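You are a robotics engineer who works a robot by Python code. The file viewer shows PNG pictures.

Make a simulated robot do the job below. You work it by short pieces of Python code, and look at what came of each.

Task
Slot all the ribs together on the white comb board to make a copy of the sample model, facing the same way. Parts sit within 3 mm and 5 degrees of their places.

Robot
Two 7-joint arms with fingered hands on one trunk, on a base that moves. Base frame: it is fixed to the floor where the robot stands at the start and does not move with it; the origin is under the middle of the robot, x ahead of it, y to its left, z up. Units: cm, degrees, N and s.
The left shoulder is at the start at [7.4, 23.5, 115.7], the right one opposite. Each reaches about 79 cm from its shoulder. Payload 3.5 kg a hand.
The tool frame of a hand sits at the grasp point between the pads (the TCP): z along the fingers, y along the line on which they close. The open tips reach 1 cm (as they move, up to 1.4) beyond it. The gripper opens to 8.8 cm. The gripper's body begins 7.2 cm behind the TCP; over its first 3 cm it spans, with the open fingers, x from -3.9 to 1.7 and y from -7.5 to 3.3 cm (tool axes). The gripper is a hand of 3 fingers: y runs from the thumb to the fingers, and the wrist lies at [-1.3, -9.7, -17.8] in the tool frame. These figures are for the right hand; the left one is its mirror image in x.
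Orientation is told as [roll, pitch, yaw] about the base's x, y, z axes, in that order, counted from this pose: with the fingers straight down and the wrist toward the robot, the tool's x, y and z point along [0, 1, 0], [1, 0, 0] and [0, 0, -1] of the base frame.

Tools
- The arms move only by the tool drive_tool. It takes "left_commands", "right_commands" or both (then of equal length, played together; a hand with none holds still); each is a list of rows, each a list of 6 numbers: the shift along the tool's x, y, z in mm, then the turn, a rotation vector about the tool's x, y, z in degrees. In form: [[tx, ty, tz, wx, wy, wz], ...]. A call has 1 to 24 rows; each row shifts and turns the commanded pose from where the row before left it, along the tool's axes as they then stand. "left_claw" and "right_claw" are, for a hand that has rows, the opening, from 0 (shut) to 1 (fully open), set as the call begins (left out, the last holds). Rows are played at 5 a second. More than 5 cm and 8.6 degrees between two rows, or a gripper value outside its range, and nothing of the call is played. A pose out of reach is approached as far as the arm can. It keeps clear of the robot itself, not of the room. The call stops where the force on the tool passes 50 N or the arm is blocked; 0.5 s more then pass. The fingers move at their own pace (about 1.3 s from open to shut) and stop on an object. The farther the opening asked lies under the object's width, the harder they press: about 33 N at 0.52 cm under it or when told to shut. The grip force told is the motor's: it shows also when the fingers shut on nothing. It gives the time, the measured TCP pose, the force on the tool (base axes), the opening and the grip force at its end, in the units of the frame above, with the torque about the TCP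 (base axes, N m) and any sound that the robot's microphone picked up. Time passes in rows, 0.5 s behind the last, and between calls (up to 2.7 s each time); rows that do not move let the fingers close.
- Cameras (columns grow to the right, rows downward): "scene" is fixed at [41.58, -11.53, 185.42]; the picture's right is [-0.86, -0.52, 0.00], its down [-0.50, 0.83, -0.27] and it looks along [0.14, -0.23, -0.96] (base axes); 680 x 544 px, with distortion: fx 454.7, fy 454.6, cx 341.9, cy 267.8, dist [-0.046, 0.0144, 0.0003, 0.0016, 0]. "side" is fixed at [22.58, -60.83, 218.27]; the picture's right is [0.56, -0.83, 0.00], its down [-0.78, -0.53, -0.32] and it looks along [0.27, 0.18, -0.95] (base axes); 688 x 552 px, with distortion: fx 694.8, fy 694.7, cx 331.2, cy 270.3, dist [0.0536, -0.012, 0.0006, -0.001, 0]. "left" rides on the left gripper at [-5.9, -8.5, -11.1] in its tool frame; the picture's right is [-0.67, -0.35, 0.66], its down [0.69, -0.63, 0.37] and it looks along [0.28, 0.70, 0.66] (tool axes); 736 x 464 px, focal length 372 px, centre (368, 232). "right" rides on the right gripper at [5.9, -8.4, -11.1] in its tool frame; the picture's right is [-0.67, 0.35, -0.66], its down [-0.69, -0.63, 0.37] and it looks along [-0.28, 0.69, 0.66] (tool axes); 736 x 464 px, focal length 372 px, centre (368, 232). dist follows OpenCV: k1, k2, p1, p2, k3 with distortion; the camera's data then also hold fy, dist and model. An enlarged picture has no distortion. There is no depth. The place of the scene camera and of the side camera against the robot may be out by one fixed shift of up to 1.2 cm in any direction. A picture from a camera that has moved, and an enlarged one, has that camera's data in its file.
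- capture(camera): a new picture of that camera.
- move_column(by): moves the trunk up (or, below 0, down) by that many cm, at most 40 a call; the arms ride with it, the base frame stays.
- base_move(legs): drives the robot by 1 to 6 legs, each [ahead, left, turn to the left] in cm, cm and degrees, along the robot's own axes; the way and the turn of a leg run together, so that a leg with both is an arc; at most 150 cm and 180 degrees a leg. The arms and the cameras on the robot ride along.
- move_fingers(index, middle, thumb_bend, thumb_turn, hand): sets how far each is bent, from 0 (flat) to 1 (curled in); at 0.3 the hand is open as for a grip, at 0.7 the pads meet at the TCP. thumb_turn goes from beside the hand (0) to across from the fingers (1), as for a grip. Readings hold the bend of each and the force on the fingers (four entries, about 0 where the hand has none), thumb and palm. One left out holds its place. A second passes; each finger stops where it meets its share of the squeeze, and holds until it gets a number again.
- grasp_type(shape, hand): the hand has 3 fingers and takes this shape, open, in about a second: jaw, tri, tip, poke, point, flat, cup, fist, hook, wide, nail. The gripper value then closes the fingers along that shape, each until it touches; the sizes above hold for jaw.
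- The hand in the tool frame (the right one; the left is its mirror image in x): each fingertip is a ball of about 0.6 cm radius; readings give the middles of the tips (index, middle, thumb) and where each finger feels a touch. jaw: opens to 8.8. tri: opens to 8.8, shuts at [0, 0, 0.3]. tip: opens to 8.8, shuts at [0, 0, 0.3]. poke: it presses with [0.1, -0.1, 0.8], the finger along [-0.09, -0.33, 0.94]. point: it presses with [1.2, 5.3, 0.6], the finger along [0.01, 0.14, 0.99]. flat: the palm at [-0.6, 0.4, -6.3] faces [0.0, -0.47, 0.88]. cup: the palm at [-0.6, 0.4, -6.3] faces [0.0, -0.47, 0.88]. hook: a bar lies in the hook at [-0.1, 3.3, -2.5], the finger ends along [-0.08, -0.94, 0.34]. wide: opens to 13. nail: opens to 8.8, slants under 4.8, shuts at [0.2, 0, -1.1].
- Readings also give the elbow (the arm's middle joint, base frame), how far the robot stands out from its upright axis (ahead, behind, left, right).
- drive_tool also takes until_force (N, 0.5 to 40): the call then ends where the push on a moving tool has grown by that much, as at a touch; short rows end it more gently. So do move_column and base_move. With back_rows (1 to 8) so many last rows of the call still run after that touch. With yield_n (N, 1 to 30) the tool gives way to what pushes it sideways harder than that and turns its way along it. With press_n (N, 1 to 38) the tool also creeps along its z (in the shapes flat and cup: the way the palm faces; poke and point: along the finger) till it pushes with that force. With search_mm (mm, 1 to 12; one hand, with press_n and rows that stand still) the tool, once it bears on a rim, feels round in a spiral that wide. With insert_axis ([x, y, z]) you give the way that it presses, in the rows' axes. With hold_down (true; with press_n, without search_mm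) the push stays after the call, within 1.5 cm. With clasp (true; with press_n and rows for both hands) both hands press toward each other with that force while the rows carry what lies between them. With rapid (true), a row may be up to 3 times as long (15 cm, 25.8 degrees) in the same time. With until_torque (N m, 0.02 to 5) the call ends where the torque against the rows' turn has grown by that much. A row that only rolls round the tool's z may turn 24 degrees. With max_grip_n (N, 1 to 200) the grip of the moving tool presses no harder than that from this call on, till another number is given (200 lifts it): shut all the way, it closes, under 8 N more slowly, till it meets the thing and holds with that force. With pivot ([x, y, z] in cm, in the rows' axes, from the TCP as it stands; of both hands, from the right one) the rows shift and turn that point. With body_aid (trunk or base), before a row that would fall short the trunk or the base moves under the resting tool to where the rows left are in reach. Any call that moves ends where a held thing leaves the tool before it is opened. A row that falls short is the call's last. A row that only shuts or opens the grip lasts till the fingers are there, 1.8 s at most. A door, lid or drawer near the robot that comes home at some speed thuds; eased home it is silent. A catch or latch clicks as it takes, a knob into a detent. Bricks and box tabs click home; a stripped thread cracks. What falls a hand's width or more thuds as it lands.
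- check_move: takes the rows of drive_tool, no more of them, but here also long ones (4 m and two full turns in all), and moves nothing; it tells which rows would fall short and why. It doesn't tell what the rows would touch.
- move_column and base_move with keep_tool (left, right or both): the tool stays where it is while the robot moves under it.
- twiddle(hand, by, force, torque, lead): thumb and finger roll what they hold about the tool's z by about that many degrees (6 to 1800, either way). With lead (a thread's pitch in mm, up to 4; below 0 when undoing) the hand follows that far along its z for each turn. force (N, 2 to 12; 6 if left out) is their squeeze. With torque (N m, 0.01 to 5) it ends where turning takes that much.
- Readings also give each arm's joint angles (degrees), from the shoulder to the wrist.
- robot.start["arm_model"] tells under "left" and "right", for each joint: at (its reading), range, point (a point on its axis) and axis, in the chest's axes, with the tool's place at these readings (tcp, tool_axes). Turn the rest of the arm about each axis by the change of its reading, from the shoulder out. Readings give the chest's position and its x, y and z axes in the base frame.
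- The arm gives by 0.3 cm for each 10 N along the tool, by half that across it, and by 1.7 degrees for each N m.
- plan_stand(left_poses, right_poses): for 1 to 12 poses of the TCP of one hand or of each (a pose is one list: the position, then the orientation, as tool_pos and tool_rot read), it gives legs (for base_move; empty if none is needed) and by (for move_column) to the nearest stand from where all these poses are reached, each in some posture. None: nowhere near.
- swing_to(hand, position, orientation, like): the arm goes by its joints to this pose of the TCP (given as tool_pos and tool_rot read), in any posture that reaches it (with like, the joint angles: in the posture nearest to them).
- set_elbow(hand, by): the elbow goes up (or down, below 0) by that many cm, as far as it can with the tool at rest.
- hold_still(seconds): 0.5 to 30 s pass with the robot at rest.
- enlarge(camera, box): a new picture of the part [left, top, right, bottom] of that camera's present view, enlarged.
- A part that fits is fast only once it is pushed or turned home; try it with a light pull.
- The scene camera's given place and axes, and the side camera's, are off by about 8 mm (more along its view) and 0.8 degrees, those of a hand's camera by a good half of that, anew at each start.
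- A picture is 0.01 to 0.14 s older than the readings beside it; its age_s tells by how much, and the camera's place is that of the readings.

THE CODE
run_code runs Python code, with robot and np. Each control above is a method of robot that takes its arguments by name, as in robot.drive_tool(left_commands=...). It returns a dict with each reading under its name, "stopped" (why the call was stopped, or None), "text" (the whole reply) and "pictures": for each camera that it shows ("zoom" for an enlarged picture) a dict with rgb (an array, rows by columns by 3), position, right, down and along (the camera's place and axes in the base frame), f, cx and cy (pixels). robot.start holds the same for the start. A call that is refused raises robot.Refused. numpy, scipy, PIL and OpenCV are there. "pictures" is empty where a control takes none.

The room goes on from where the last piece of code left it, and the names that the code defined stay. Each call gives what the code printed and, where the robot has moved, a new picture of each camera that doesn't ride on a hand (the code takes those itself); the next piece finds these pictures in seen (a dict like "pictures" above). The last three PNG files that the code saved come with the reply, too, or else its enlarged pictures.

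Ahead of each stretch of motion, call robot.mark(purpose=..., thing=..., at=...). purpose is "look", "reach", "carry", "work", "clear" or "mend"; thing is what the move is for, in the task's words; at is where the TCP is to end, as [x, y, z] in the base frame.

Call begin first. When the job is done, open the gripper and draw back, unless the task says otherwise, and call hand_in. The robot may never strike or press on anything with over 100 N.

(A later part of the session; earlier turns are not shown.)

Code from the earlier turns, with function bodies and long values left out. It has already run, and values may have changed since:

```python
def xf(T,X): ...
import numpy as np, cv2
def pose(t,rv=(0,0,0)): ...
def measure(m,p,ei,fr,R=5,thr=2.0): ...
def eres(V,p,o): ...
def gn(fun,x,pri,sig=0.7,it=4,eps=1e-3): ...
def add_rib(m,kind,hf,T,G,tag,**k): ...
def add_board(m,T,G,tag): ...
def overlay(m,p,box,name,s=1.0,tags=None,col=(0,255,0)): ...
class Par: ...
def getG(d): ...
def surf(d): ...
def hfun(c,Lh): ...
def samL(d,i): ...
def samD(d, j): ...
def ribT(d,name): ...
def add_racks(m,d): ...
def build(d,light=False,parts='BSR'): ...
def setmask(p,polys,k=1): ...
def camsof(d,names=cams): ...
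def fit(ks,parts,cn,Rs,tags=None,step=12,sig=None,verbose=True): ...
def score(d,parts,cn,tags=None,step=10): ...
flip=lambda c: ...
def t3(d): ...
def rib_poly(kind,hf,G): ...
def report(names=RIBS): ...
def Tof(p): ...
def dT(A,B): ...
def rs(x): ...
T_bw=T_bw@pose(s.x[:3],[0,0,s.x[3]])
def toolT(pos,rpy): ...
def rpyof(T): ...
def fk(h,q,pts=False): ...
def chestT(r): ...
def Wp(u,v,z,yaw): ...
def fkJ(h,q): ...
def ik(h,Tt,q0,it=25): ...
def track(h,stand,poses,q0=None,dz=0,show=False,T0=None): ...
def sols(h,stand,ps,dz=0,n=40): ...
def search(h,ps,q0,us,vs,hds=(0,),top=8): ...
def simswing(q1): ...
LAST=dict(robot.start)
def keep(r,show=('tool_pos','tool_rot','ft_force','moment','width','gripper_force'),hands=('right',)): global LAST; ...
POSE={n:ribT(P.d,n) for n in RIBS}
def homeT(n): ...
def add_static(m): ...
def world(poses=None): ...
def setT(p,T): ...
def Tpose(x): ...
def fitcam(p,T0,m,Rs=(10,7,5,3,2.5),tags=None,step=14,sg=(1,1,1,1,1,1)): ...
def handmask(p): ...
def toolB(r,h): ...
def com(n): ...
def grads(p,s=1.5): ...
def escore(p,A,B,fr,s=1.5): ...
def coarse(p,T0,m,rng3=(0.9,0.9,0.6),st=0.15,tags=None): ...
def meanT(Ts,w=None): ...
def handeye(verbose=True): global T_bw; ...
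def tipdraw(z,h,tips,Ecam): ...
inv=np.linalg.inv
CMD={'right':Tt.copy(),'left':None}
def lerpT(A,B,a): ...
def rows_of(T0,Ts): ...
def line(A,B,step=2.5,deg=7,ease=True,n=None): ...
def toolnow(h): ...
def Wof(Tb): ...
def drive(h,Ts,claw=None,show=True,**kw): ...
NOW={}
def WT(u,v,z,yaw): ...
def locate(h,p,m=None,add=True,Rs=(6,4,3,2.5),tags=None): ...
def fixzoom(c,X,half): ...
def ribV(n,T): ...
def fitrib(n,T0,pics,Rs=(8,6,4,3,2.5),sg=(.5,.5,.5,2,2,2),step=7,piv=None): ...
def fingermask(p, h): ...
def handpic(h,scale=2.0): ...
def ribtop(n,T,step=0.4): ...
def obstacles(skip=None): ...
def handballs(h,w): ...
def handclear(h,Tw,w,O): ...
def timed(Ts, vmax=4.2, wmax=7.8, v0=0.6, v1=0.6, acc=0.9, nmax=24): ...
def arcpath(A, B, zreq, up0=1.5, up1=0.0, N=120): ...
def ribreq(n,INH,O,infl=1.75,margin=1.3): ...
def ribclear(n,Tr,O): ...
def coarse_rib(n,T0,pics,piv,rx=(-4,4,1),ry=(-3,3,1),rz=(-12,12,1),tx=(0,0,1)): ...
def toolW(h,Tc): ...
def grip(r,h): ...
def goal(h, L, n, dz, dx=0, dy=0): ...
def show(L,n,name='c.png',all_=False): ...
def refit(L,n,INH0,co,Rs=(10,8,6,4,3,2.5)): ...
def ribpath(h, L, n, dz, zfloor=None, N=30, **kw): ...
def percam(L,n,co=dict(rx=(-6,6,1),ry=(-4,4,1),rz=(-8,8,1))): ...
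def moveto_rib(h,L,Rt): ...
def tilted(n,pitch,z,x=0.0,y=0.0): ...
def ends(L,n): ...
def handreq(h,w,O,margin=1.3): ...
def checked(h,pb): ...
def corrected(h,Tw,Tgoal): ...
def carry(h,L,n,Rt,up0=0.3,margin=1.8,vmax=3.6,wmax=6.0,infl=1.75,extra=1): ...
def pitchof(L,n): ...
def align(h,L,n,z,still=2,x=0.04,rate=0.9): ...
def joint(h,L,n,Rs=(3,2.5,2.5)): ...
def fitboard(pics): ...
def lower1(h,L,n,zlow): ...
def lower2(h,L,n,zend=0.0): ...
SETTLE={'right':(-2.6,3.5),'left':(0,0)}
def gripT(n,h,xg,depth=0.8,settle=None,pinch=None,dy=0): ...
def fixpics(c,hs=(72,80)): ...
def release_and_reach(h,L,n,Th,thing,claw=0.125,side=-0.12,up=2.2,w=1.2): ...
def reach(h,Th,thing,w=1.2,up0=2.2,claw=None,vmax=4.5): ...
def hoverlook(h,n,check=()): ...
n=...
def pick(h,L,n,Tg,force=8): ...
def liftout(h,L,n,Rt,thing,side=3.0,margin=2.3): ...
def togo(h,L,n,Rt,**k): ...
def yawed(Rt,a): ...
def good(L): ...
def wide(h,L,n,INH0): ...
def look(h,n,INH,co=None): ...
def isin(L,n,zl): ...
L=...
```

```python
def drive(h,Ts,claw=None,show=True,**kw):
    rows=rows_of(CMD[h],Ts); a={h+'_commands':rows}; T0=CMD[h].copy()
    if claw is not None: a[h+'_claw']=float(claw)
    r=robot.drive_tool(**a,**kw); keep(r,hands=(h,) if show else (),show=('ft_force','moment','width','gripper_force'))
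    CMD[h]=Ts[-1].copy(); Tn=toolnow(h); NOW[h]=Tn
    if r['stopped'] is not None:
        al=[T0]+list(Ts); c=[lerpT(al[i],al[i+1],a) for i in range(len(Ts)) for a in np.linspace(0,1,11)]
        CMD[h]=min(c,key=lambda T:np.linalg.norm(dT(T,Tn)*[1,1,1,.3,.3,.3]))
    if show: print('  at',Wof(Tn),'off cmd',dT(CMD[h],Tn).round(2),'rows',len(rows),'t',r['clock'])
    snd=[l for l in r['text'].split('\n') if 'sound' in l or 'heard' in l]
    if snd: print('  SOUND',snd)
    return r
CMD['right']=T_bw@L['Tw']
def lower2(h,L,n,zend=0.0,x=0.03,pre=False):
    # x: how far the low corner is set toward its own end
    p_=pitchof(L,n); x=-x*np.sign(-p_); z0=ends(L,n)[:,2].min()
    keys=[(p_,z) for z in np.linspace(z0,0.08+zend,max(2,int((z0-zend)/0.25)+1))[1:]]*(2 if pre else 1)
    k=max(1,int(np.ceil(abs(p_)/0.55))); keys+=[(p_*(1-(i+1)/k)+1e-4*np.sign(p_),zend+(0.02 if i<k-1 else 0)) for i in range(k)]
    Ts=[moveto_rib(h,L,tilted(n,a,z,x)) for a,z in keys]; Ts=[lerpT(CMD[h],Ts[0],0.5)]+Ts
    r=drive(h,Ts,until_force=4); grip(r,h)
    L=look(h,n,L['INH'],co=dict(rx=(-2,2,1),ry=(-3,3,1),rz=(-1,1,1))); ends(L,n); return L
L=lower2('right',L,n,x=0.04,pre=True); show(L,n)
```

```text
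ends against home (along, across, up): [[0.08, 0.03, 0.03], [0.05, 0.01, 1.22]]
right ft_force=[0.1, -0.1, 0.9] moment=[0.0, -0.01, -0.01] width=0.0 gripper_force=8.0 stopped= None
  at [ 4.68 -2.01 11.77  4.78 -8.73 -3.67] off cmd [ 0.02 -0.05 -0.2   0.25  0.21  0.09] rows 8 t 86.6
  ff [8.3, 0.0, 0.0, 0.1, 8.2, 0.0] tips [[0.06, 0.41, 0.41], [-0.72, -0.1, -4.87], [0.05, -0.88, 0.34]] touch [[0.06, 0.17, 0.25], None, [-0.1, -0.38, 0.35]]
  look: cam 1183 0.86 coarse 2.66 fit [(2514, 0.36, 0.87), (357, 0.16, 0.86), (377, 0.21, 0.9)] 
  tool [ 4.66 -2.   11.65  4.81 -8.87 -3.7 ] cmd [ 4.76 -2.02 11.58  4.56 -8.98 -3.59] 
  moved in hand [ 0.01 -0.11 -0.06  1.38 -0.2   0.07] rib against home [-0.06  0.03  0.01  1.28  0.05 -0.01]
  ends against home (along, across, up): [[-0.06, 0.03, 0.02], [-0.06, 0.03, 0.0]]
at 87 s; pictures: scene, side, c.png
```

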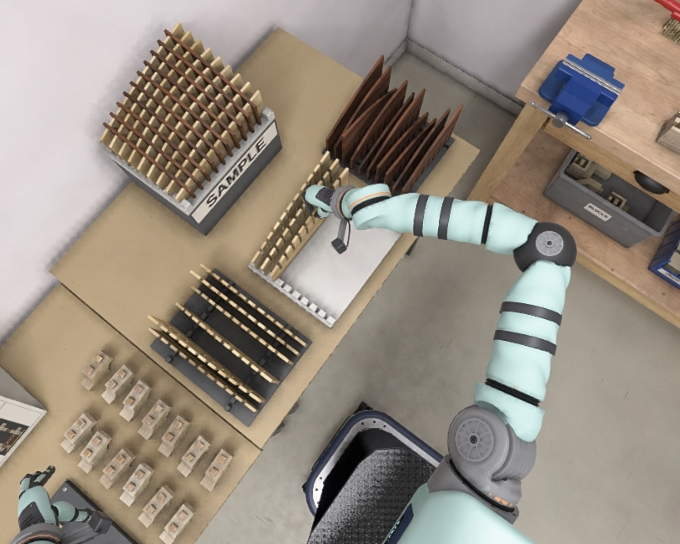

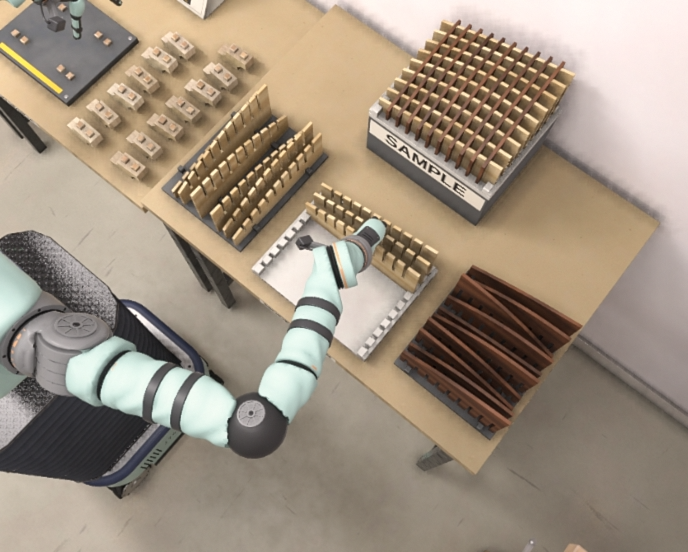

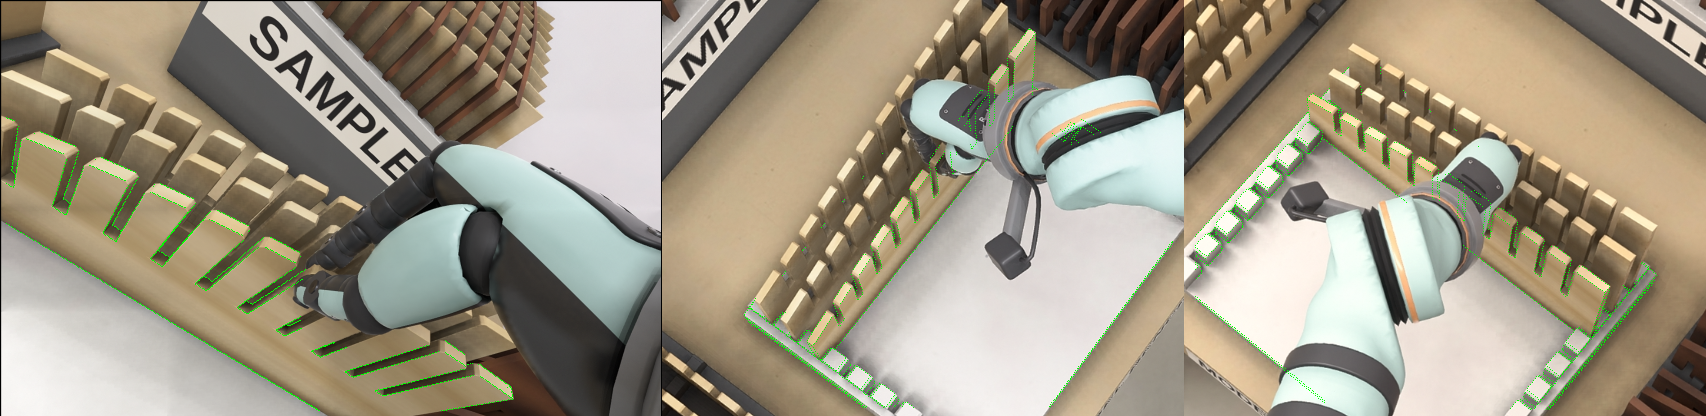

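```python
def release(h,L,n,claw=0.125,side=-0.1,up=3.0):
    POSE[n]=homeT(n); T1=CMD[h]@pose([0,side,0]); T2=pose([0,0,up])@T1
    robot.mark(purpose='clear',thing='placed rib',at=list(T2[:3,3].round(1)))
    r=drive(h,[lerpT(CMD[h],T1,0.5),T1,T1],claw=claw); grip(r,h); return r
r=release('right',L,n,side=0.0)
T2=pose([0,0,4.0])@CMD['right']; r=drive('right',[lerpT(CMD['right'],T2,a) for a in (0.15,0.45,0.8,1)])
prev=n; n='L2'; JAW=(0,-0.04,0.32)
robot.mark(purpose='reach',thing='fourth light rib',at=list((T_bw@gripT(n,'right',2.65,0.7,(0,0),JAW))[:3,3].round(1)))
r=keep(robot.grasp_type(shape='jaw',hand='right'),hands=())
Th=pose([0,0,2.6])@gripT(n,'right',2.65,0.7,(0,0),JAW)
r=reach('right',Th,'fourth light rib',w=3,up0=-0.8,claw=0.15); grip(r,'right')
L=hoverlook('right',n,check=('L5','L3')); show(L,n)
```

```text
right ft_force=[-0.1, -0.2, 0.2] moment=[-0.03, -0.01, 0.01] width=1.21 gripper_force=0.0 stopped= None
  at [ 4.67 -1.95 11.53  4.81 -8.69 -3.64] off cmd [ 0.06 -0.1   0.04  0.29  0.24  0.07] rows 3 t 88.5
  ff [0.0, 0.1, 0.1, 0.0, 0.1, 0.1] tips [[0.0, 1.14, 0.31], [-0.71, -0.38, -4.03], [0.06, -1.17, 0.37]] touch None
right ft_force=[1.2, -0.2, 0.5] moment=[0.01, 0.01, 0.0] width=1.21 gripper_force=0.2 stopped= None
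  at [ 4.74 -1.85 15.35  4.66 -8.71 -3.65] off cmd [ 0.15 -0.07  0.24  0.27  0.09  0.07] rows 4 t 89.7
17 hand clear [2.5, 2.8, 3.2, 3.7, 4.2, 4.9, 5.7, 6.5, 4.8, 3.7, 3.7, 3.7, 3.3, 1.8, 1.4, 1.7, 1.9]
right ft_force=[-0.1, 0.0, -0.2] moment=[0.01, 0.01, 0.02] width=1.32 gripper_force=0.1 stopped= None
  at [ 6.72 35.44 13.79  0.26 -0.11 89.78] off cmd [-0.09  0.11 -0.12 -0.11  0.26  0.22] rows 17 t 95.1
  ff [0.0, 0.1, 0.1, 0.1, 0.1, 0.0] tips [[0.58, 1.25, 0.28], [-0.89, 1.33, 0.32], [0.06, -1.4, 0.21]] touch None
cam fit {'n': 863, 'tot': 900, 'med': 0.33, 'in1': 0.85} tool in W [ 6.83 35.39 13.71  0.25 -0.11 89.73] minus predicted [ 0.12 -0.06 -0.08]
  target L2 [(749, 766, 0.26, 0.91), (229, 250, 0.18, 0.83), (200, 275, 0.29, 0.86)] against model [ 0.01  0.02 -0.02  0.   -0.03 -0.04]
  placed L5 [(211, 234, 0.17, 0.91), (243, 248, 0.15, 0.92)] against home [ 0.04 -0.01  0.05 -0.02 -0.05  0.03]
  placed L3 [(230, 230, 0.15, 0.96), (301, 301, 0.16, 0.96)] against home [-0.06  0.01  0.03 -0.07 -0.02  0.02]
  joint [(1099, 0.31, 0.88), (328, 0.21, 0.84), (292, 0.25, 0.86)] [ 0.02  0.02  0.01  0.03 -0.11 -0.03] tool [ 6.82 35.38 13.74  0.14 -0.17 89.73] cmd [ 6.63 35.33 13.68  0.   -0.   90.  ]
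at 95 s; pictures: scene, side, c.png
```

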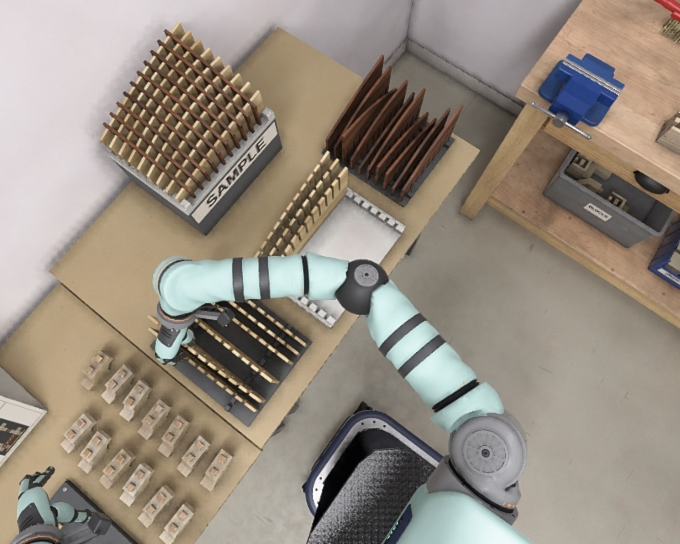

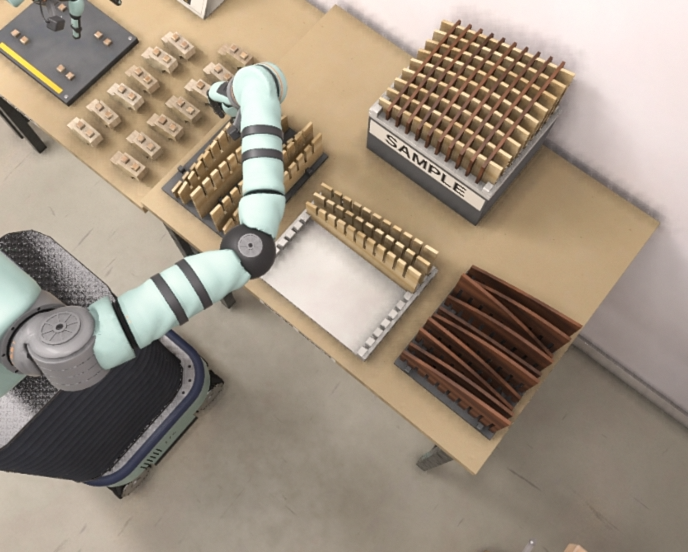

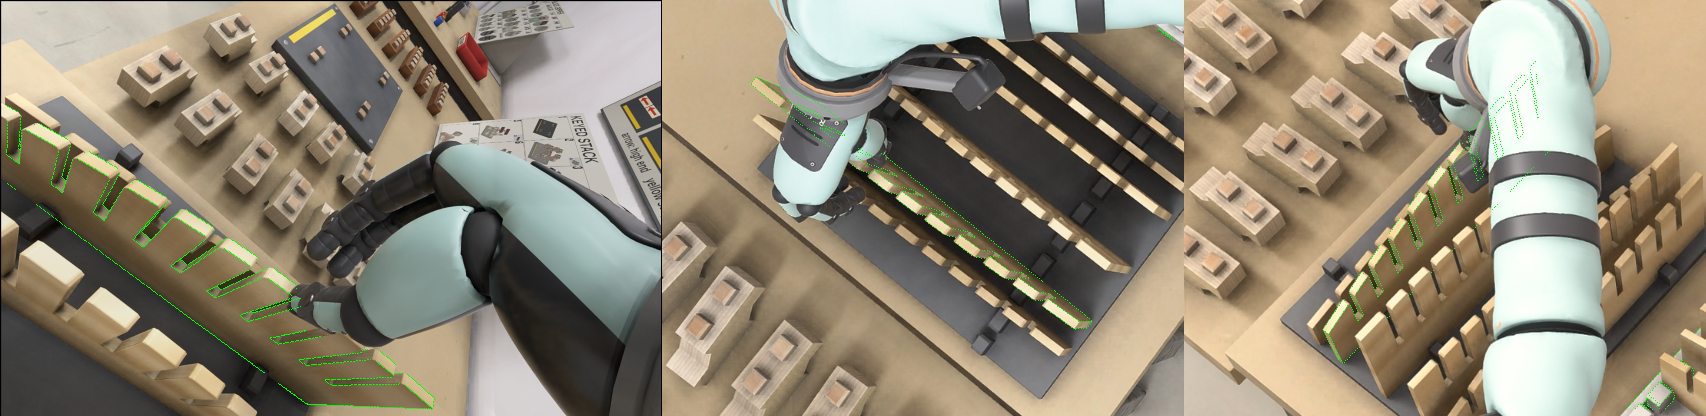

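```python
L1_=pick('right',L,n,gripT(n,'right',2.65,0.75,(0,0),JAW),force=6)
if L1_:
    print('tips',xf(inv(L1_['INH']),np.array(LAST['right_fingertips'])).round(2))
    L=liftout('right',L1_,n,tilted(n,-1.5,2.7),'fourth light rib to slot 6 of the comb board',side=1.0); show(L,n); print('tips',xf(inv(L['INH']),np.array(LAST['right_fingertips'])).round(2))
```

```text
right ft_force=[-0.9, 0.3, -0.4] moment=[-0.03, 0.0, -0.03] width=1.32 gripper_force=0.2 stopped= None
  at [ 6.62 35.18 11.05  0.29  0.01 90.31] off cmd [-0.19 -0.12 -0.07 -0.15  0.43 -0.04] rows 4 t 96.5
right ft_force=[-0.1, -0.4, 1.3] moment=[0.04, 0.0, -0.01] width=0.0 gripper_force=5.5 stopped= None
  at [ 6.63 35.3  11.02  0.33 -0.02 90.26] off cmd [-0.2   0.01 -0.05 -0.18  0.47  0.01] rows 2 t 97.8
  ff [6.4, 0.3, 0.0, 0.0, 6.4, 0.0] tips [[0.51, 0.44, 0.38], [-0.86, 0.66, 0.34], [0.04, -0.92, 0.32]] touch [[0.44, 0.06, 0.43], None, [0.05, -0.53, 0.3]]
tips [[ 2.14  0.48 10.18]
 [ 3.51  0.7  10.21]
 [ 2.61 -0.88 10.24]]
7 rib clear [0.0, 0.0, 1.4, 2.0, 2.3, 2.8, 3.0]
right ft_force=[0.1, 0.9, -2.2] moment=[-0.02, -0.02, 0.01] width=0.0 gripper_force=5.6 stopped= None
  at [ 6.46 34.19 18.55  0.03  0.28 87.93] off cmd [-0.15 -0.08 -0.05  0.08  0.2  -0.11] rows 7 t 99.6
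  ff [5.5, 2.3, 0.1, 0.1, 7.3, 0.0] tips [[0.51, 0.44, 0.38], [-1.03, 0.62, 0.25], [-0.13, -0.94, 0.3]] touch [[0.43, -0.01, 0.39], [-1.0, 0.12, 0.28], [0.06, -0.54, 0.3]]
  look: cam 207 0.95 coarse 1.39 fit [(1042, 0.31, 0.88), (348, 0.17, 0.88), (300, 0.94, 0.54)] 
  tool [ 6.44 34.24 18.68 -0.08  0.22 87.83] cmd [ 6.31 34.28 18.5  -0.17  0.2  87.82] 
  moved in hand [ 0.08 -0.14  0.   -1.58 -5.33  8.15] rib against home [-33.51   2.49   7.14   2.93  -5.79  95.89]
tips [[ 2.14  0.7  10.24]
 [ 3.69  0.66 10.23]
 [ 2.58 -0.76 10.24]]
at 100 s; pictures: scene, side, c.png
```

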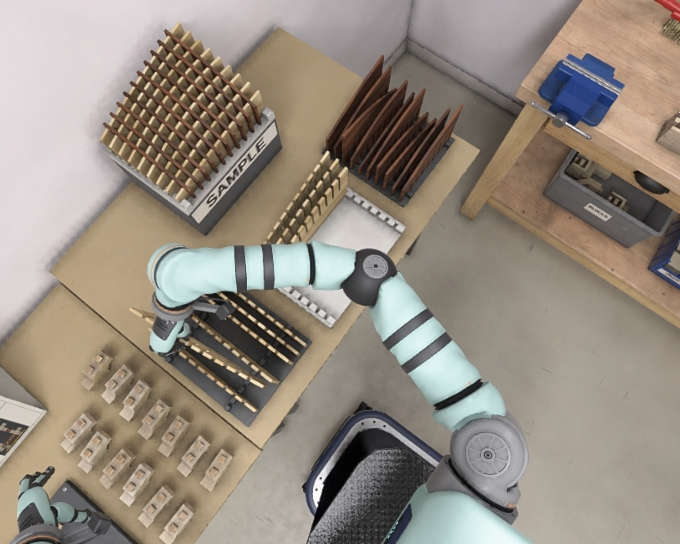

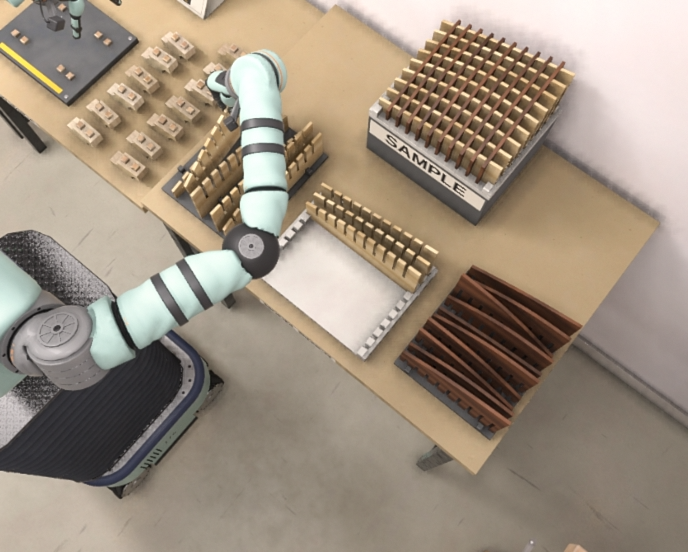

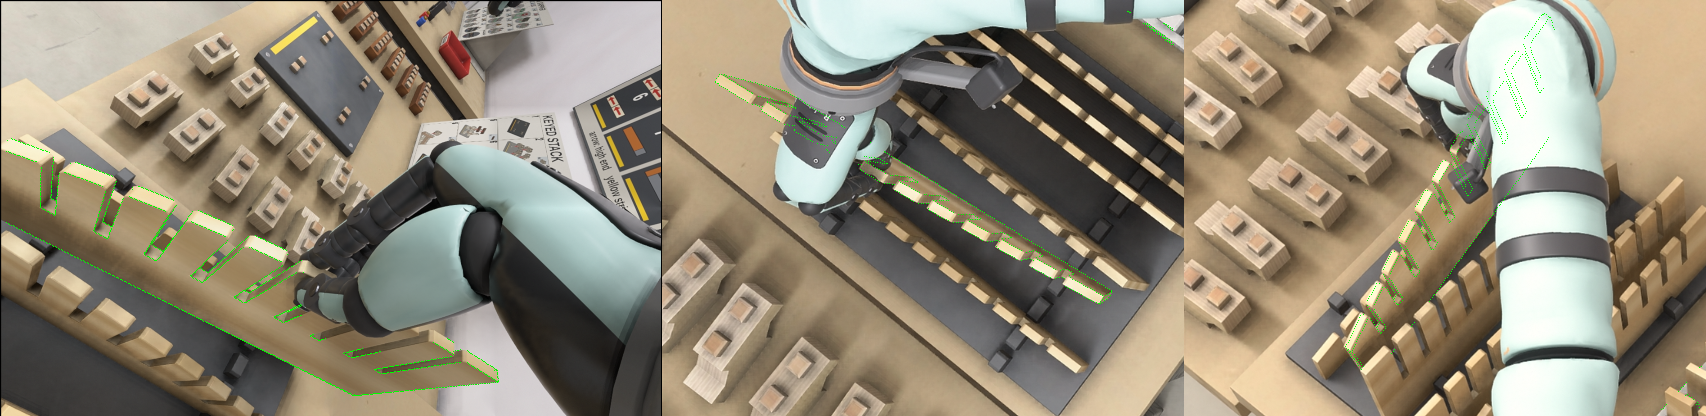

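```python
def ribreq(n,INH,O,infl=1.75,margin=1.3):
    Lh=13.8 if n[0]=='L' else 11
    def f(T):
        a,b=xf(T@INH,[[-Lh,0,0],[Lh,0,0]]); d=(b-a)[:2]; s=np.clip((O[:,:2]-a[:2])@d/(d@d),0,1); C=a+s[:,None]*(b-a)
        k=np.linalg.norm(O[:,:2]-C[:,:2],axis=1)<infl
        return T[2,3]+margin+max(1.0-min(a[2],b[2]),(O[k,2]-C[k,2]).max() if k.any() else -99)
    return f
def front(Rt,d): return pose([-d,0,0])@Rt
L=togo('right',L,n,front(tilted(n,-3.5,3.0),1.8),infl=2.2,margin=2.0) or L; show(L,n); print('tips',xf(inv(L['INH']),np.array(LAST['right_fingertips'])).round(2))
```

```text
24 rib clear [1.1, 1.0, 1.0, 1.2, 3.4, 4.0, 4.0, 4.0, 4.1, 4.4, 4.9, 5.6, 5.8, 5.7, 4.9, 4.4, 4.2, 3.0, 2.5, 3.0, 3.3, 2.3, 1.5, 1.2] hand clear 3.6
right ft_force=[-0.7, 0.2, -1.9] moment=[-0.06, 0.0, 0.01] width=0.0 gripper_force=5.7 stopped= None
  at [ 0.88 -1.83 15.01  2.15 -1.29 -8.05] off cmd [-0.02  0.04  0.15  0.3   0.18 -0.06] rows 24 t 105.5
  ff [5.6, 1.7, 0.1, 0.0, 6.9, 0.0] tips [[0.51, 0.44, 0.38], [-0.92, 0.63, 0.2], [0.13, -0.87, 0.23]] touch [[0.57, 0.13, 0.46], [-0.92, 0.26, 0.23], [0.31, -0.54, 0.26]]
  look: cam 1199 0.86 coarse 2.28 fit [(2514, 0.37, 0.88), (350, 0.39, 0.81), (364, 0.17, 0.9)] 
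  tool [ 0.76 -1.82 15.07  2.06 -1.33 -8.08] cmd [ 0.83 -1.81 15.17  1.97 -1.6  -8.12] 
  moved in hand [-0.1   0.03 -0.04 -1.39 -2.44 -3.15] rib against home [ 0.19 -1.95  3.46 -1.54 -5.92 -3.14]
  ends against home (along, across, up): [[0.28, -1.22, 2.03], [0.09, -2.69, 4.89]]
tips [[ 2.21  0.64 10.31]
 [ 3.66  0.71 10.29]
 [ 2.49 -0.7  10.35]]
at 106 s; pictures: scene, side, c.png
```

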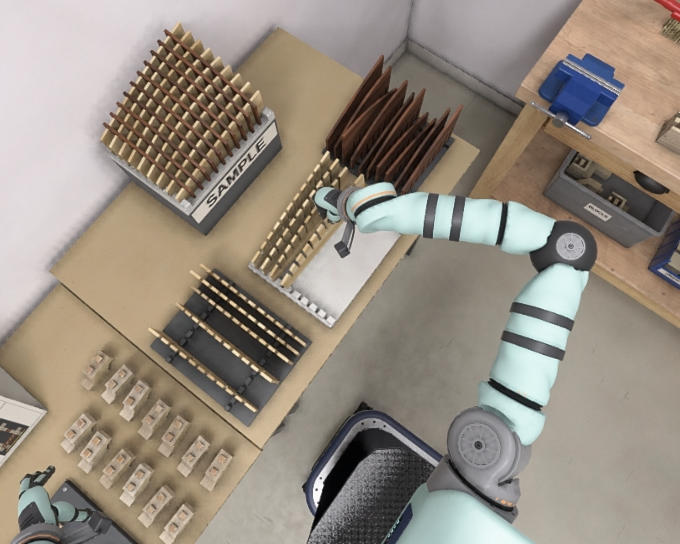

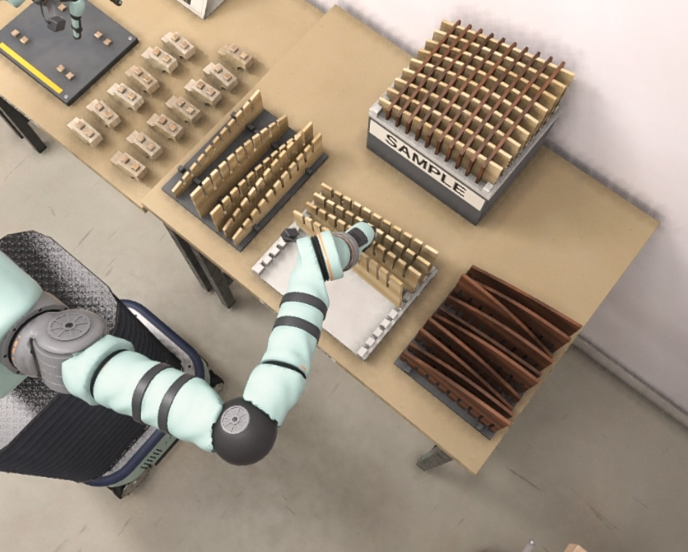

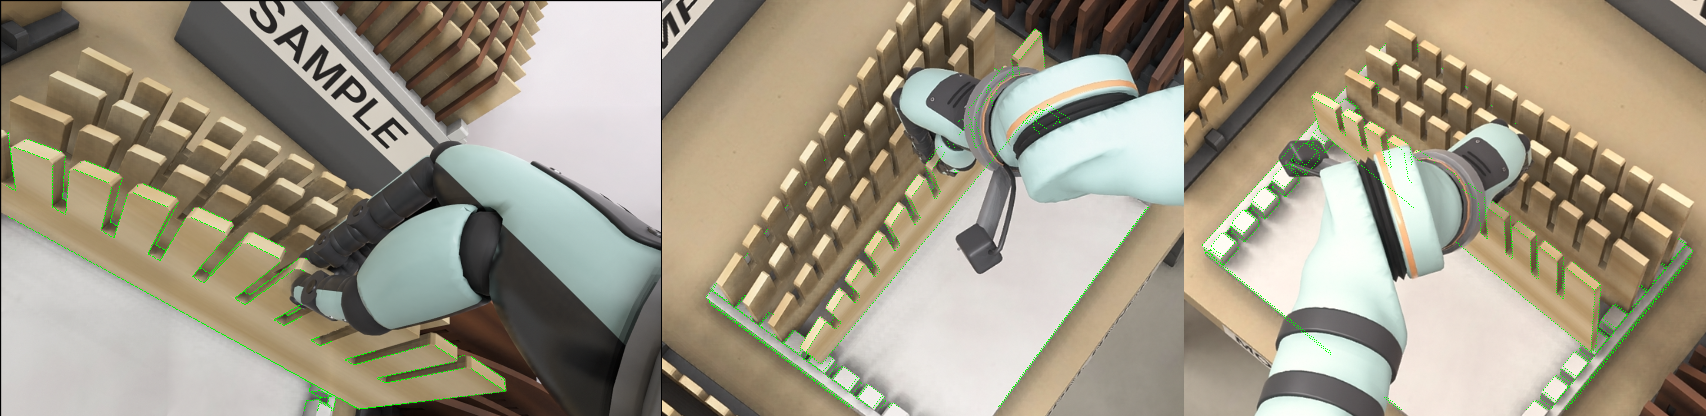

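```python
def xin(p_): return (max(0,np.tan(np.radians(abs(p_)))*1.2-0.05)-0.015)*np.sign(-p_)
def align(h,L,n,z,still=1,rate=0.8,p_=None):
    p_=pitchof(L,n) if p_ is None else p_; Tg=moveto_rib(h,L,tilted(n,p_,z,xin(p_)+0.06*np.sign(-p_))); d=dT(CMD[h],Tg)
    k=int(max(2,np.ceil(max(np.linalg.norm(d[3:])/rate,np.linalg.norm(d[:3])/0.4))))
    r=drive(h,line(CMD[h],Tg,n=k)+[Tg]*still); grip(r,h)
    L=look(h,n,L['INH'],co=dict(rx=(-2,2,1),ry=(-2,2,1),rz=(-5,5,1))); ends(L,n); return L
def lower1(h,L,n,zlow=None):
    p_=pitchof(L,n); x=xin(p_)+0.06*np.sign(-p_); e=ends(L,n); z0=e[:,2].min()
    if zlow is None: zlow=max(0.15,2.0-abs(e[0,2]-e[1,2]))
    T1=moveto_rib(h,L,tilted(n,p_,max(1.92,z0-0.2),x)); T2=moveto_rib(h,L,tilted(n,p_,zlow,x))
    r=drive(h,[lerpT(CMD[h],T1,0.55),T1,T1]+line(T1,T2,step=0.3,ease=False),until_force=3); grip(r,h)
    L=look(h,n,L['INH'],co=dict(rx=(-2,2,1),ry=(-2,3,1),rz=(-2,2,1))); ends(L,n); return L
def lower2(h,L,n,zend=0.0,pend=0.0,pre=False,dx=0.0):
    p_=pitchof(L,n); z0=ends(L,n)[:,2].min(); sg=np.sign(-p_)
    keys=[(p_,z) for z in np.linspace(z0,0.08+zend,max(2,int((z0-zend)/0.25)+1))[1:]]*(2 if pre else 1)
    k=max(1,int(np.ceil((abs(p_)-pend)/0.55))); keys+=[(-sg*(pend+1e-4+(abs(p_)-pend)*(1-(i+1)/k)),zend+(0.02 if i<k-1 else 0)) for i in range(k)]
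    Ts=[moveto_rib(h,L,tilted(n,a,z,xin(a)+dx)) for a,z in keys]; Ts=[lerpT(CMD[h],Ts[0],0.5)]+Ts
    r=drive(h,Ts,until_force=4); grip(r,h)
    L=look(h,n,L['INH'],co=dict(rx=(-2,2,1),ry=(-3,3,1),rz=(-1,1,1))); ends(L,n); return L
def near(L,n,lo_=0.3,hi_=0.6):
    Lh=13.8 if n[0]=='L' else 11; e=xf(inv(homeT(n))@L['Tr'],[[-Lh,0,0],[Lh,0,0]]); lo=e[np.argmin(e[:,2])]; hi=e[np.argmax(e[:,2])]
    return abs(lo[1])<lo_ and abs(hi[1])<hi_ and good(L)
L=align('right',L,n,2.25)
if near(L,n): L=lower1('right',L,n)
show(L,n)
```

```text
right ft_force=[0.9, 0.2, -0.3] moment=[0.02, 0.03, -0.01] width=0.0 gripper_force=5.9 stopped= None
  at [ 2.67 -1.56 15.44  2.2  -2.33 -5.2 ] off cmd [ 0.1   0.05 -0.05  0.63  0.06  0.32] rows 6 t 106.8
  ff [5.3, 2.1, 0.0, 0.1, 7.0, 0.1] tips [[0.5, 0.49, 0.39], [-0.92, 0.63, 0.2], [0.13, -0.87, 0.23]] touch [[0.51, 0.14, 0.48], [-0.82, 0.23, 0.19], [0.15, -0.52, 0.31]]
  look: cam 1229 0.86 coarse 2.74 fit [(2569, 0.44, 0.79), (337, 0.63, 0.69), (361, 0.44, 0.87)] 
  tool [ 2.53 -1.69 15.45  2.14 -2.3  -5.13] cmd [ 2.62 -1.65 15.39  2.13 -2.96 -4.91] 
  moved in hand [ 0.01  0.04 -0.01  0.22 -0.14  0.07] rib against home [ 0.12 -0.01  3.82 -0.19 -6.1  -0.17]
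  ends against home (along, across, up): [[0.2, 0.03, 2.35], [0.04, -0.04, 5.28]]
  ends against home (along, across, up): [[0.2, 0.03, 2.35], [0.04, -0.04, 5.28]]
right ft_force=[0.3, 0.3, -1.5] moment=[0.0, 0.02, 0.0] width=0.0 gripper_force=5.7 stopped= None
  at [ 2.56 -1.68 13.04  2.53 -2.73 -5.13] off cmd [-0.11 -0.03  0.14  0.39  0.36  0.41] rows 10 t 109.3
  ff [5.2, 2.2, 0.0, 0.0, 7.0, 0.0] tips [[0.5, 0.49, 0.39], [-0.92, 0.63, 0.2], [0.13, -0.87, 0.23]] touch [[0.51, 0.05, 0.48], [-0.82, 0.22, 0.18], [0.17, -0.51, 0.35]]
  look: cam 1237 0.86 coarse 2.79 fit [(2558, 0.38, 0.89), (336, 0.13, 0.88), (354, 0.27, 0.87)] 
  tool [ 2.51 -1.64 13.05  2.48 -2.74 -5.18] cmd [ 2.59 -1.58 13.19  2.15 -3.14 -4.74] 
  moved in hand [-0.    0.    0.   -0.39 -0.03  0.12] rib against home [ 0.01 -0.01  1.43 -0.13 -5.83 -0.13]
  ends against home (along, across, up): [[0.08, 0.02, 0.03], [-0.06, -0.03, 2.83]]
at 109 s; pictures: scene, side, c.png
```

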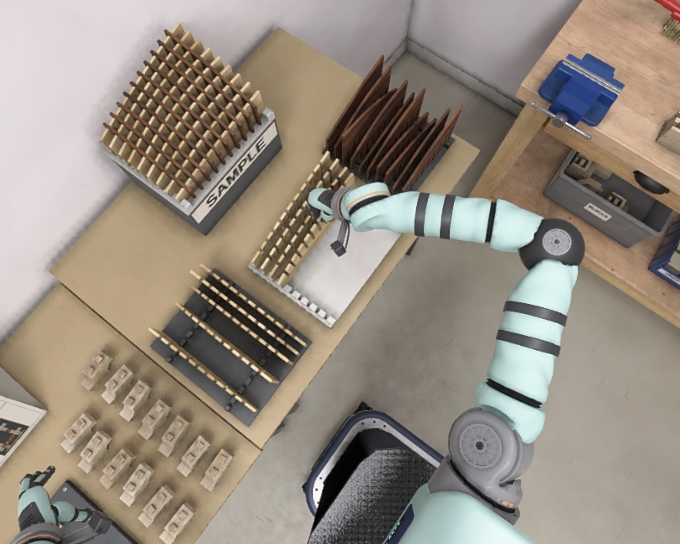

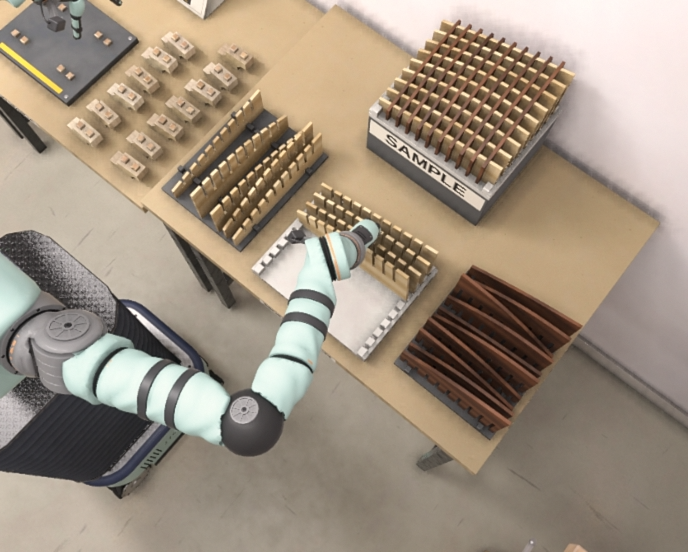

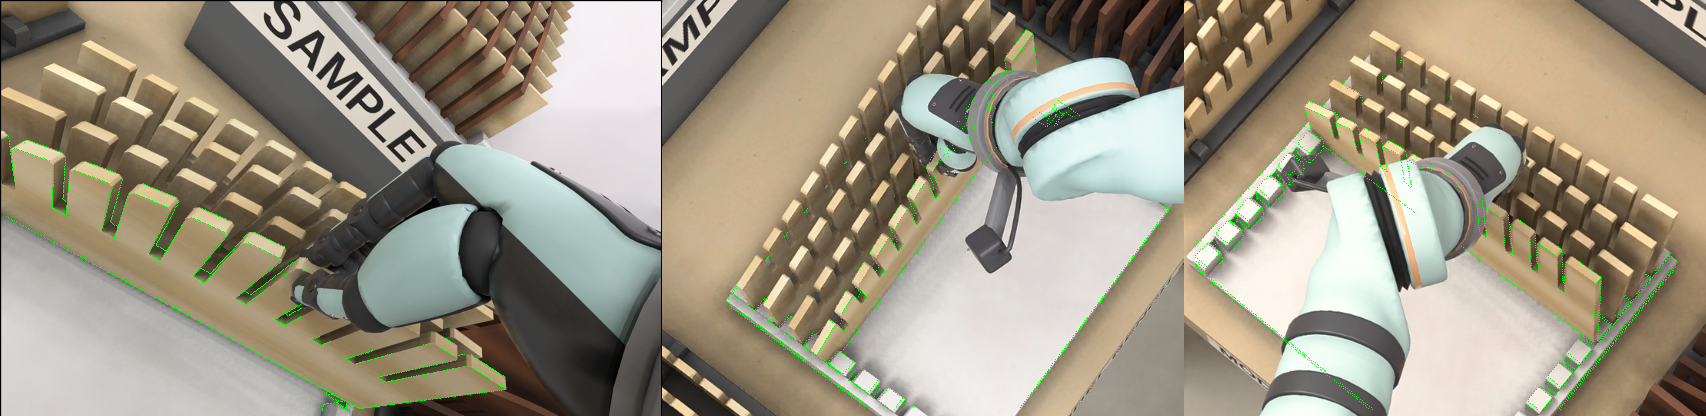

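```python
print('hand clear at home',handclear('right',homeT(n)@inv(L['INH']),0.1,obstacles(n)))
L=lower2('right',L,n); show(L,n)
```

```text
hand clear at home -0.05487058006273282
  ends against home (along, across, up): [[0.08, 0.02, 0.03], [-0.06, -0.03, 2.83]]
right ft_force=[-2.0, 0.9, -0.8] moment=[-0.05, 0.02, 0.01] width=0.0 gripper_force=6.5 stopped= stopped in row 13 (right hand): the force on the tool changed by as much as was asked; the commanded pose now lies on the row's line, as far along as the tool got
  at [ 2.47 -2.44 11.6   8.22 -2.76 -4.98] off cmd [ 0.18 -0.12  0.01  0.02  0.41  0.08] rows 13 t 112.7
  ff [4.9, 5.7, 0.0, 0.0, 7.5, 0.0] tips [[0.5, 0.49, 0.39], [-0.96, 0.49, 0.3], [0.03, -0.9, 0.33]] touch [[0.47, 0.16, 0.44], [-0.98, 0.26, 0.12], [0.13, -0.51, 0.25]]
  look: cam 1073 0.8 coarse 2.68 fit [(2274, 0.38, 0.84), (334, 0.17, 0.85), (353, 0.18, 0.93)] 
  tool [ 2.43 -2.51 11.61  8.22 -2.81 -4.97] cmd [ 2.58 -2.63 11.6   7.81 -2.79 -4.91] 
  moved in hand [ 0.05 -0.01 -0.01 -0.14 -0.5  -0.37] rib against home [-0.04 -0.02  0.17  0.33 -0.62 -0.03]
  ends against home (along, across, up): [[-0.04, -0.02, 0.02], [-0.04, -0.03, 0.32]]
at 113 s; pictures: scene, side, c.png
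```

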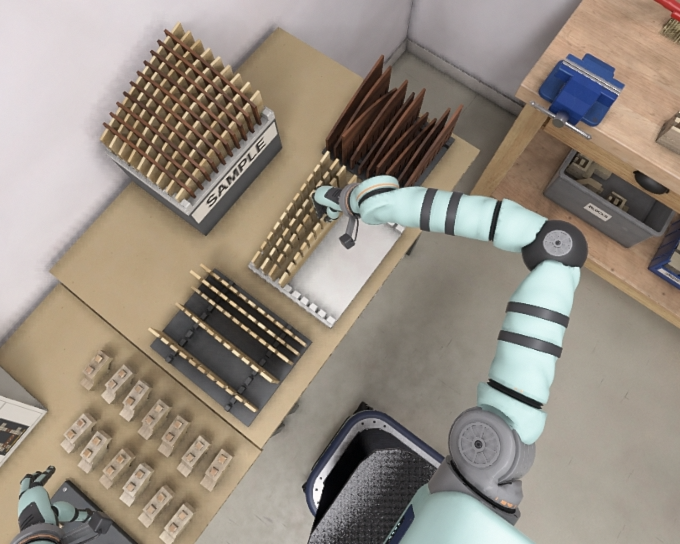

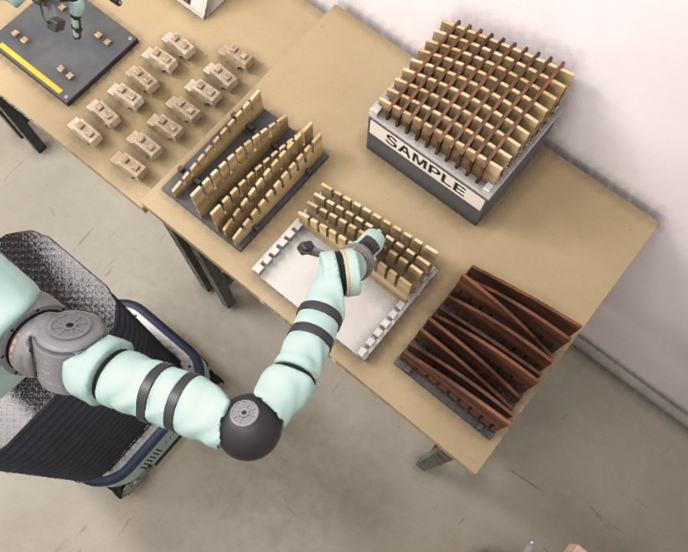

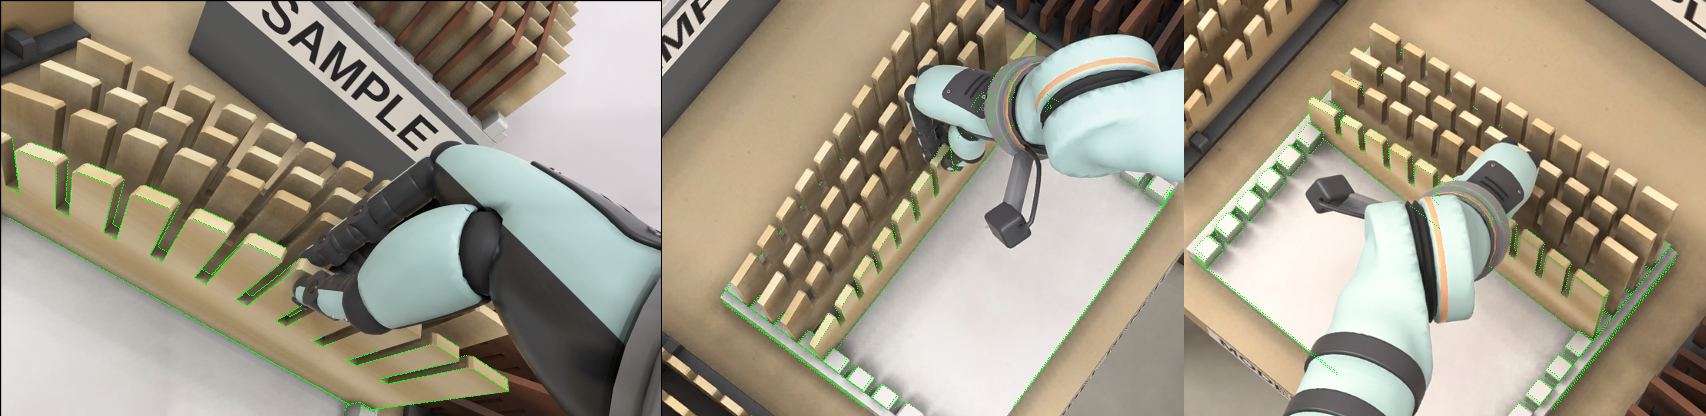

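```python
def release(h,L,n,claw=0.125,side=-0.1,rise=0.0):
    POSE[n]=homeT(n); C0=CMD[h].copy()
    robot.mark(purpose='clear',thing='placed rib',at=list((C0[:3,3]+[0,0,3]).round(1)))
    Ts=[pose([0,0,rise*b])@C0@pose([0,side*a,0]) for a,b in ((0.1,0.05),(0.5,0.3),(1,0.7),(1,1))]
    r=drive(h,Ts,claw=claw); grip(r,h); return r
r=release('right',L,n,side=-0.18,rise=0.9)
handeye(False)
SETTLE['right']=(-2.3,6.0); XG=2.6
prev=n; n='L7'; Th=pose([0,0,2.6])@gripT(n,'right',XG,0.8,None,JAW)
if r['right_width']>0.8:
    r=reach('right',Th,'fifth light rib',w=1.2,up0=1.3); grip(r,'right')
    L=hoverlook('right',n,check=('L5','L3','L2')); show(L,n)
```

```text
right ft_force=[-0.6, 1.6, 0.4] moment=[-0.01, -0.03, 0.08] width=1.43 gripper_force=0.0 stopped= None
  at [ 2.45 -2.48 12.63  7.43 -2.8  -4.83] off cmd [ 0.16  0.04 -0.12 -0.   -0.38 -0.07] rows 4 t 114.8
  ff [0.1, 2.3, 0.0, 0.0, 0.0, 0.1] tips [[0.52, 1.09, 0.39], [-1.02, 1.91, 0.44], [-0.02, -1.35, 0.15]] touch [None, [-1.38, 2.76, 0.23], None]
16 hand clear [0.5, 1.7, 2.5, 2.8, 3.1, 3.6, 4.1, 4.4, 4.8, 5.3, 5.3, 3.4, 2.2, 1.5, 1.3, 1.3]
right ft_force=[-0.8, -0.2, -0.2] moment=[0.0, -0.01, -0.04] width=1.25 gripper_force=0.1 stopped= None
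  at [ 6.6  23.32 12.1   0.22 -2.08 83.61] off cmd [-0.02  0.    0.1   0.22  0.2   0.39] rows 16 t 119.2
  ff [0.0, 0.0, 0.1, 0.0, 0.1, 0.0] tips [[0.52, 1.09, 0.39], [-0.95, 1.23, 0.25], [-0.02, -1.35, 0.15]] touch None
cam fit {'n': 1612, 'tot': 1628, 'med': 0.37, 'in1': 0.86} tool in W [ 6.59 23.34 12.06  0.28 -1.98 83.5 ] minus predicted [-0.02  0.02 -0.04]
  target L7 [(556, 568, 0.34, 0.88), (229, 238, 0.27, 0.94), (162, 211, 0.2, 0.91)] against model [ 0.    0.01 -0.    0.01  0.05  0.  ]
  placed L5 [(165, 191, 0.17, 0.88), (219, 222, 0.14, 0.92)] against home [ 0.05 -0.04  0.06 -0.15 -0.04 -0.  ]
  placed L3 [(146, 176, 0.17, 0.95), (214, 235, 0.15, 0.91)] against home [-0.02 -0.02  0.07  0.03  0.05  0.06]
  placed L2 [(174, 199, 0.18, 0.96), (231, 238, 0.16, 0.98)] against home [-0.05  0.01  0.04 -0.14 -0.03  0.  ]
  joint [(2031, 0.36, 0.88), (365, 0.21, 0.93), (257, 0.19, 0.89)] [-0.    0.   -0.   -0.07  0.1   0.01] tool [ 6.59 23.35 12.06  0.3  -1.96 83.52] cmd [ 6.58 23.32 12.2  -0.   -2.3  84.  ]
at 119 s; pictures: scene, side, c.png
```

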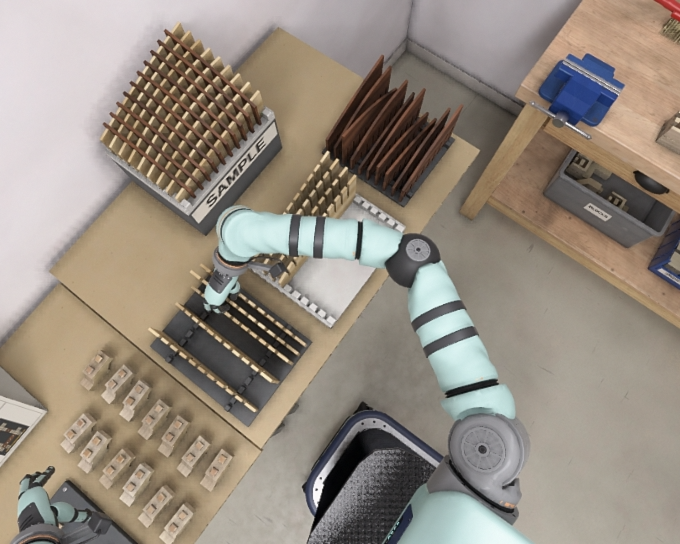

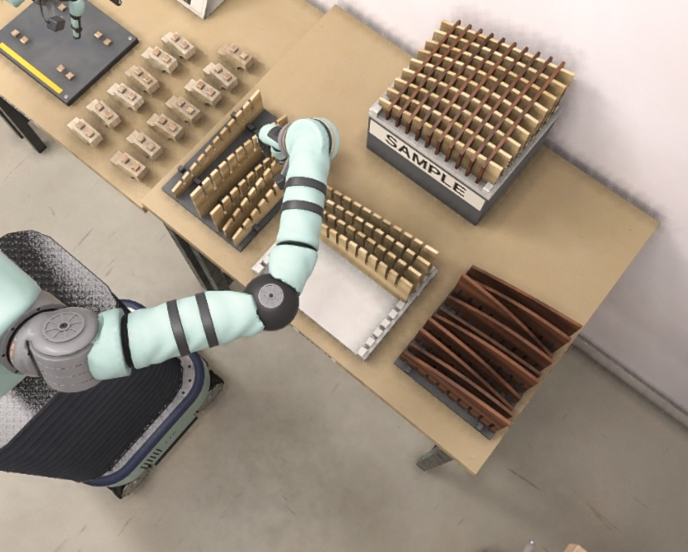

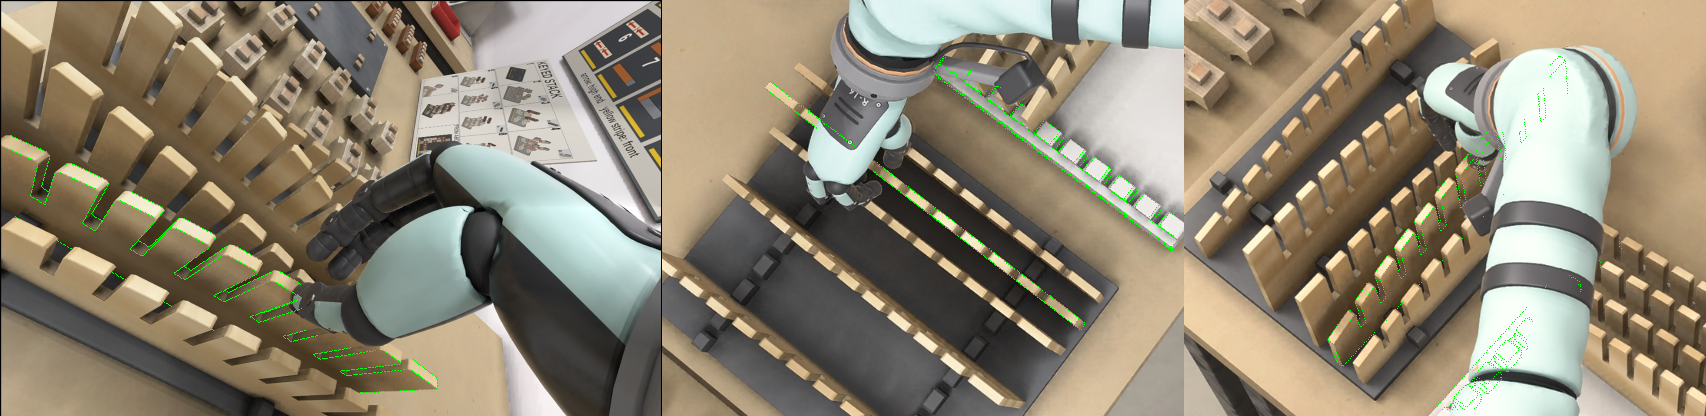

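```python
def tipsin(L,h): print('  tips in rib',xf(inv(L['INH']),np.array(LAST[h+'_fingertips'])).round(2).tolist())
L1_=pick('right',L,n,gripT(n,'right',XG,0.9,None,JAW),force=6)
if L1_:
    tipsin(L1_,'right')
    L=liftout('right',L1_,n,front(tilted(n,-3.5,3.0),0.5),'fifth light rib to slot 4 of the comb board',side=1.5,margin=2.6); tipsin(L,'right'); show(L,n)
```

```text
right ft_force=[-0.5, 0.2, 0.2] moment=[0.0, -0.01, 0.01] width=1.25 gripper_force=0.0 stopped= None
  at [ 6.59 23.34  9.58 -0.02 -2.42 84.48] off cmd [-0.01  0.04  0.05  0.22  0.28  0.  ] rows 4 t 120.7
right ft_force=[-0.2, -0.4, 0.1] moment=[-0.01, -0.01, 0.04] width=0.27 gripper_force=5.8 stopped= None
  at [ 6.58 23.34  9.56 -0.02 -2.4  84.52] off cmd [ 0.01  0.04  0.07  0.24  0.28 -0.03] rows 2 t 122.0
  ff [2.7, 3.0, 0.0, 0.1, 5.6, 0.0] tips [[0.53, 0.6, 0.33], [-0.92, 0.57, 0.27], [0.01, -0.81, 0.24]] touch [[0.4, 0.19, 0.41], [-0.77, 0.27, 0.3], [0.01, -0.43, 0.22]]
  tips in rib [[2.14, 0.69, 8.72], [3.58, 0.51, 8.78], [2.51, -0.77, 8.75]]
9 rib clear [0.0, 0.2, 1.7, 1.7, 1.6, 2.0, 3.1, 3.9, 4.3]
right ft_force=[-0.1, 0.5, -0.7] moment=[0.0, 0.02, 0.0] width=0.27 gripper_force=6.5 stopped= None
  at [ 6.   21.79 22.61 -0.21 -2.39 78.99] off cmd [0.02 0.   0.   0.12 0.29 0.14] rows 9 t 124.3
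  ff [3.4, 3.0, 0.1, 0.0, 5.8, 0.0] tips [[0.55, 0.47, 0.27], [-1.05, 0.5, 0.3], [0.0, -1.02, 0.19]] touch [[0.51, 0.03, 0.28], [-0.91, 0.14, 0.27], [0.02, -0.38, 0.17]]
  look: cam 564 0.91 coarse 1.95 fit [(1575, 0.32, 0.89), (330, 0.44, 0.87), (323, 0.17, 0.86)] 
  tool [ 5.97 21.77 22.6  -0.31 -2.42 79.03] cmd [ 6.02 21.78 22.61 -0.5  -2.51 79.13] 
  moved in hand [ 0.04 -0.1  -0.08 -0.74 -1.92 -5.03] rib against home [-21.93   6.14  12.6    0.87  -2.36  79.95]
  tips in rib [[2.02, 0.61, 8.89], [3.62, 0.61, 8.81], [2.55, -0.89, 8.87]]
at 124 s; pictures: scene, side, c.png
```

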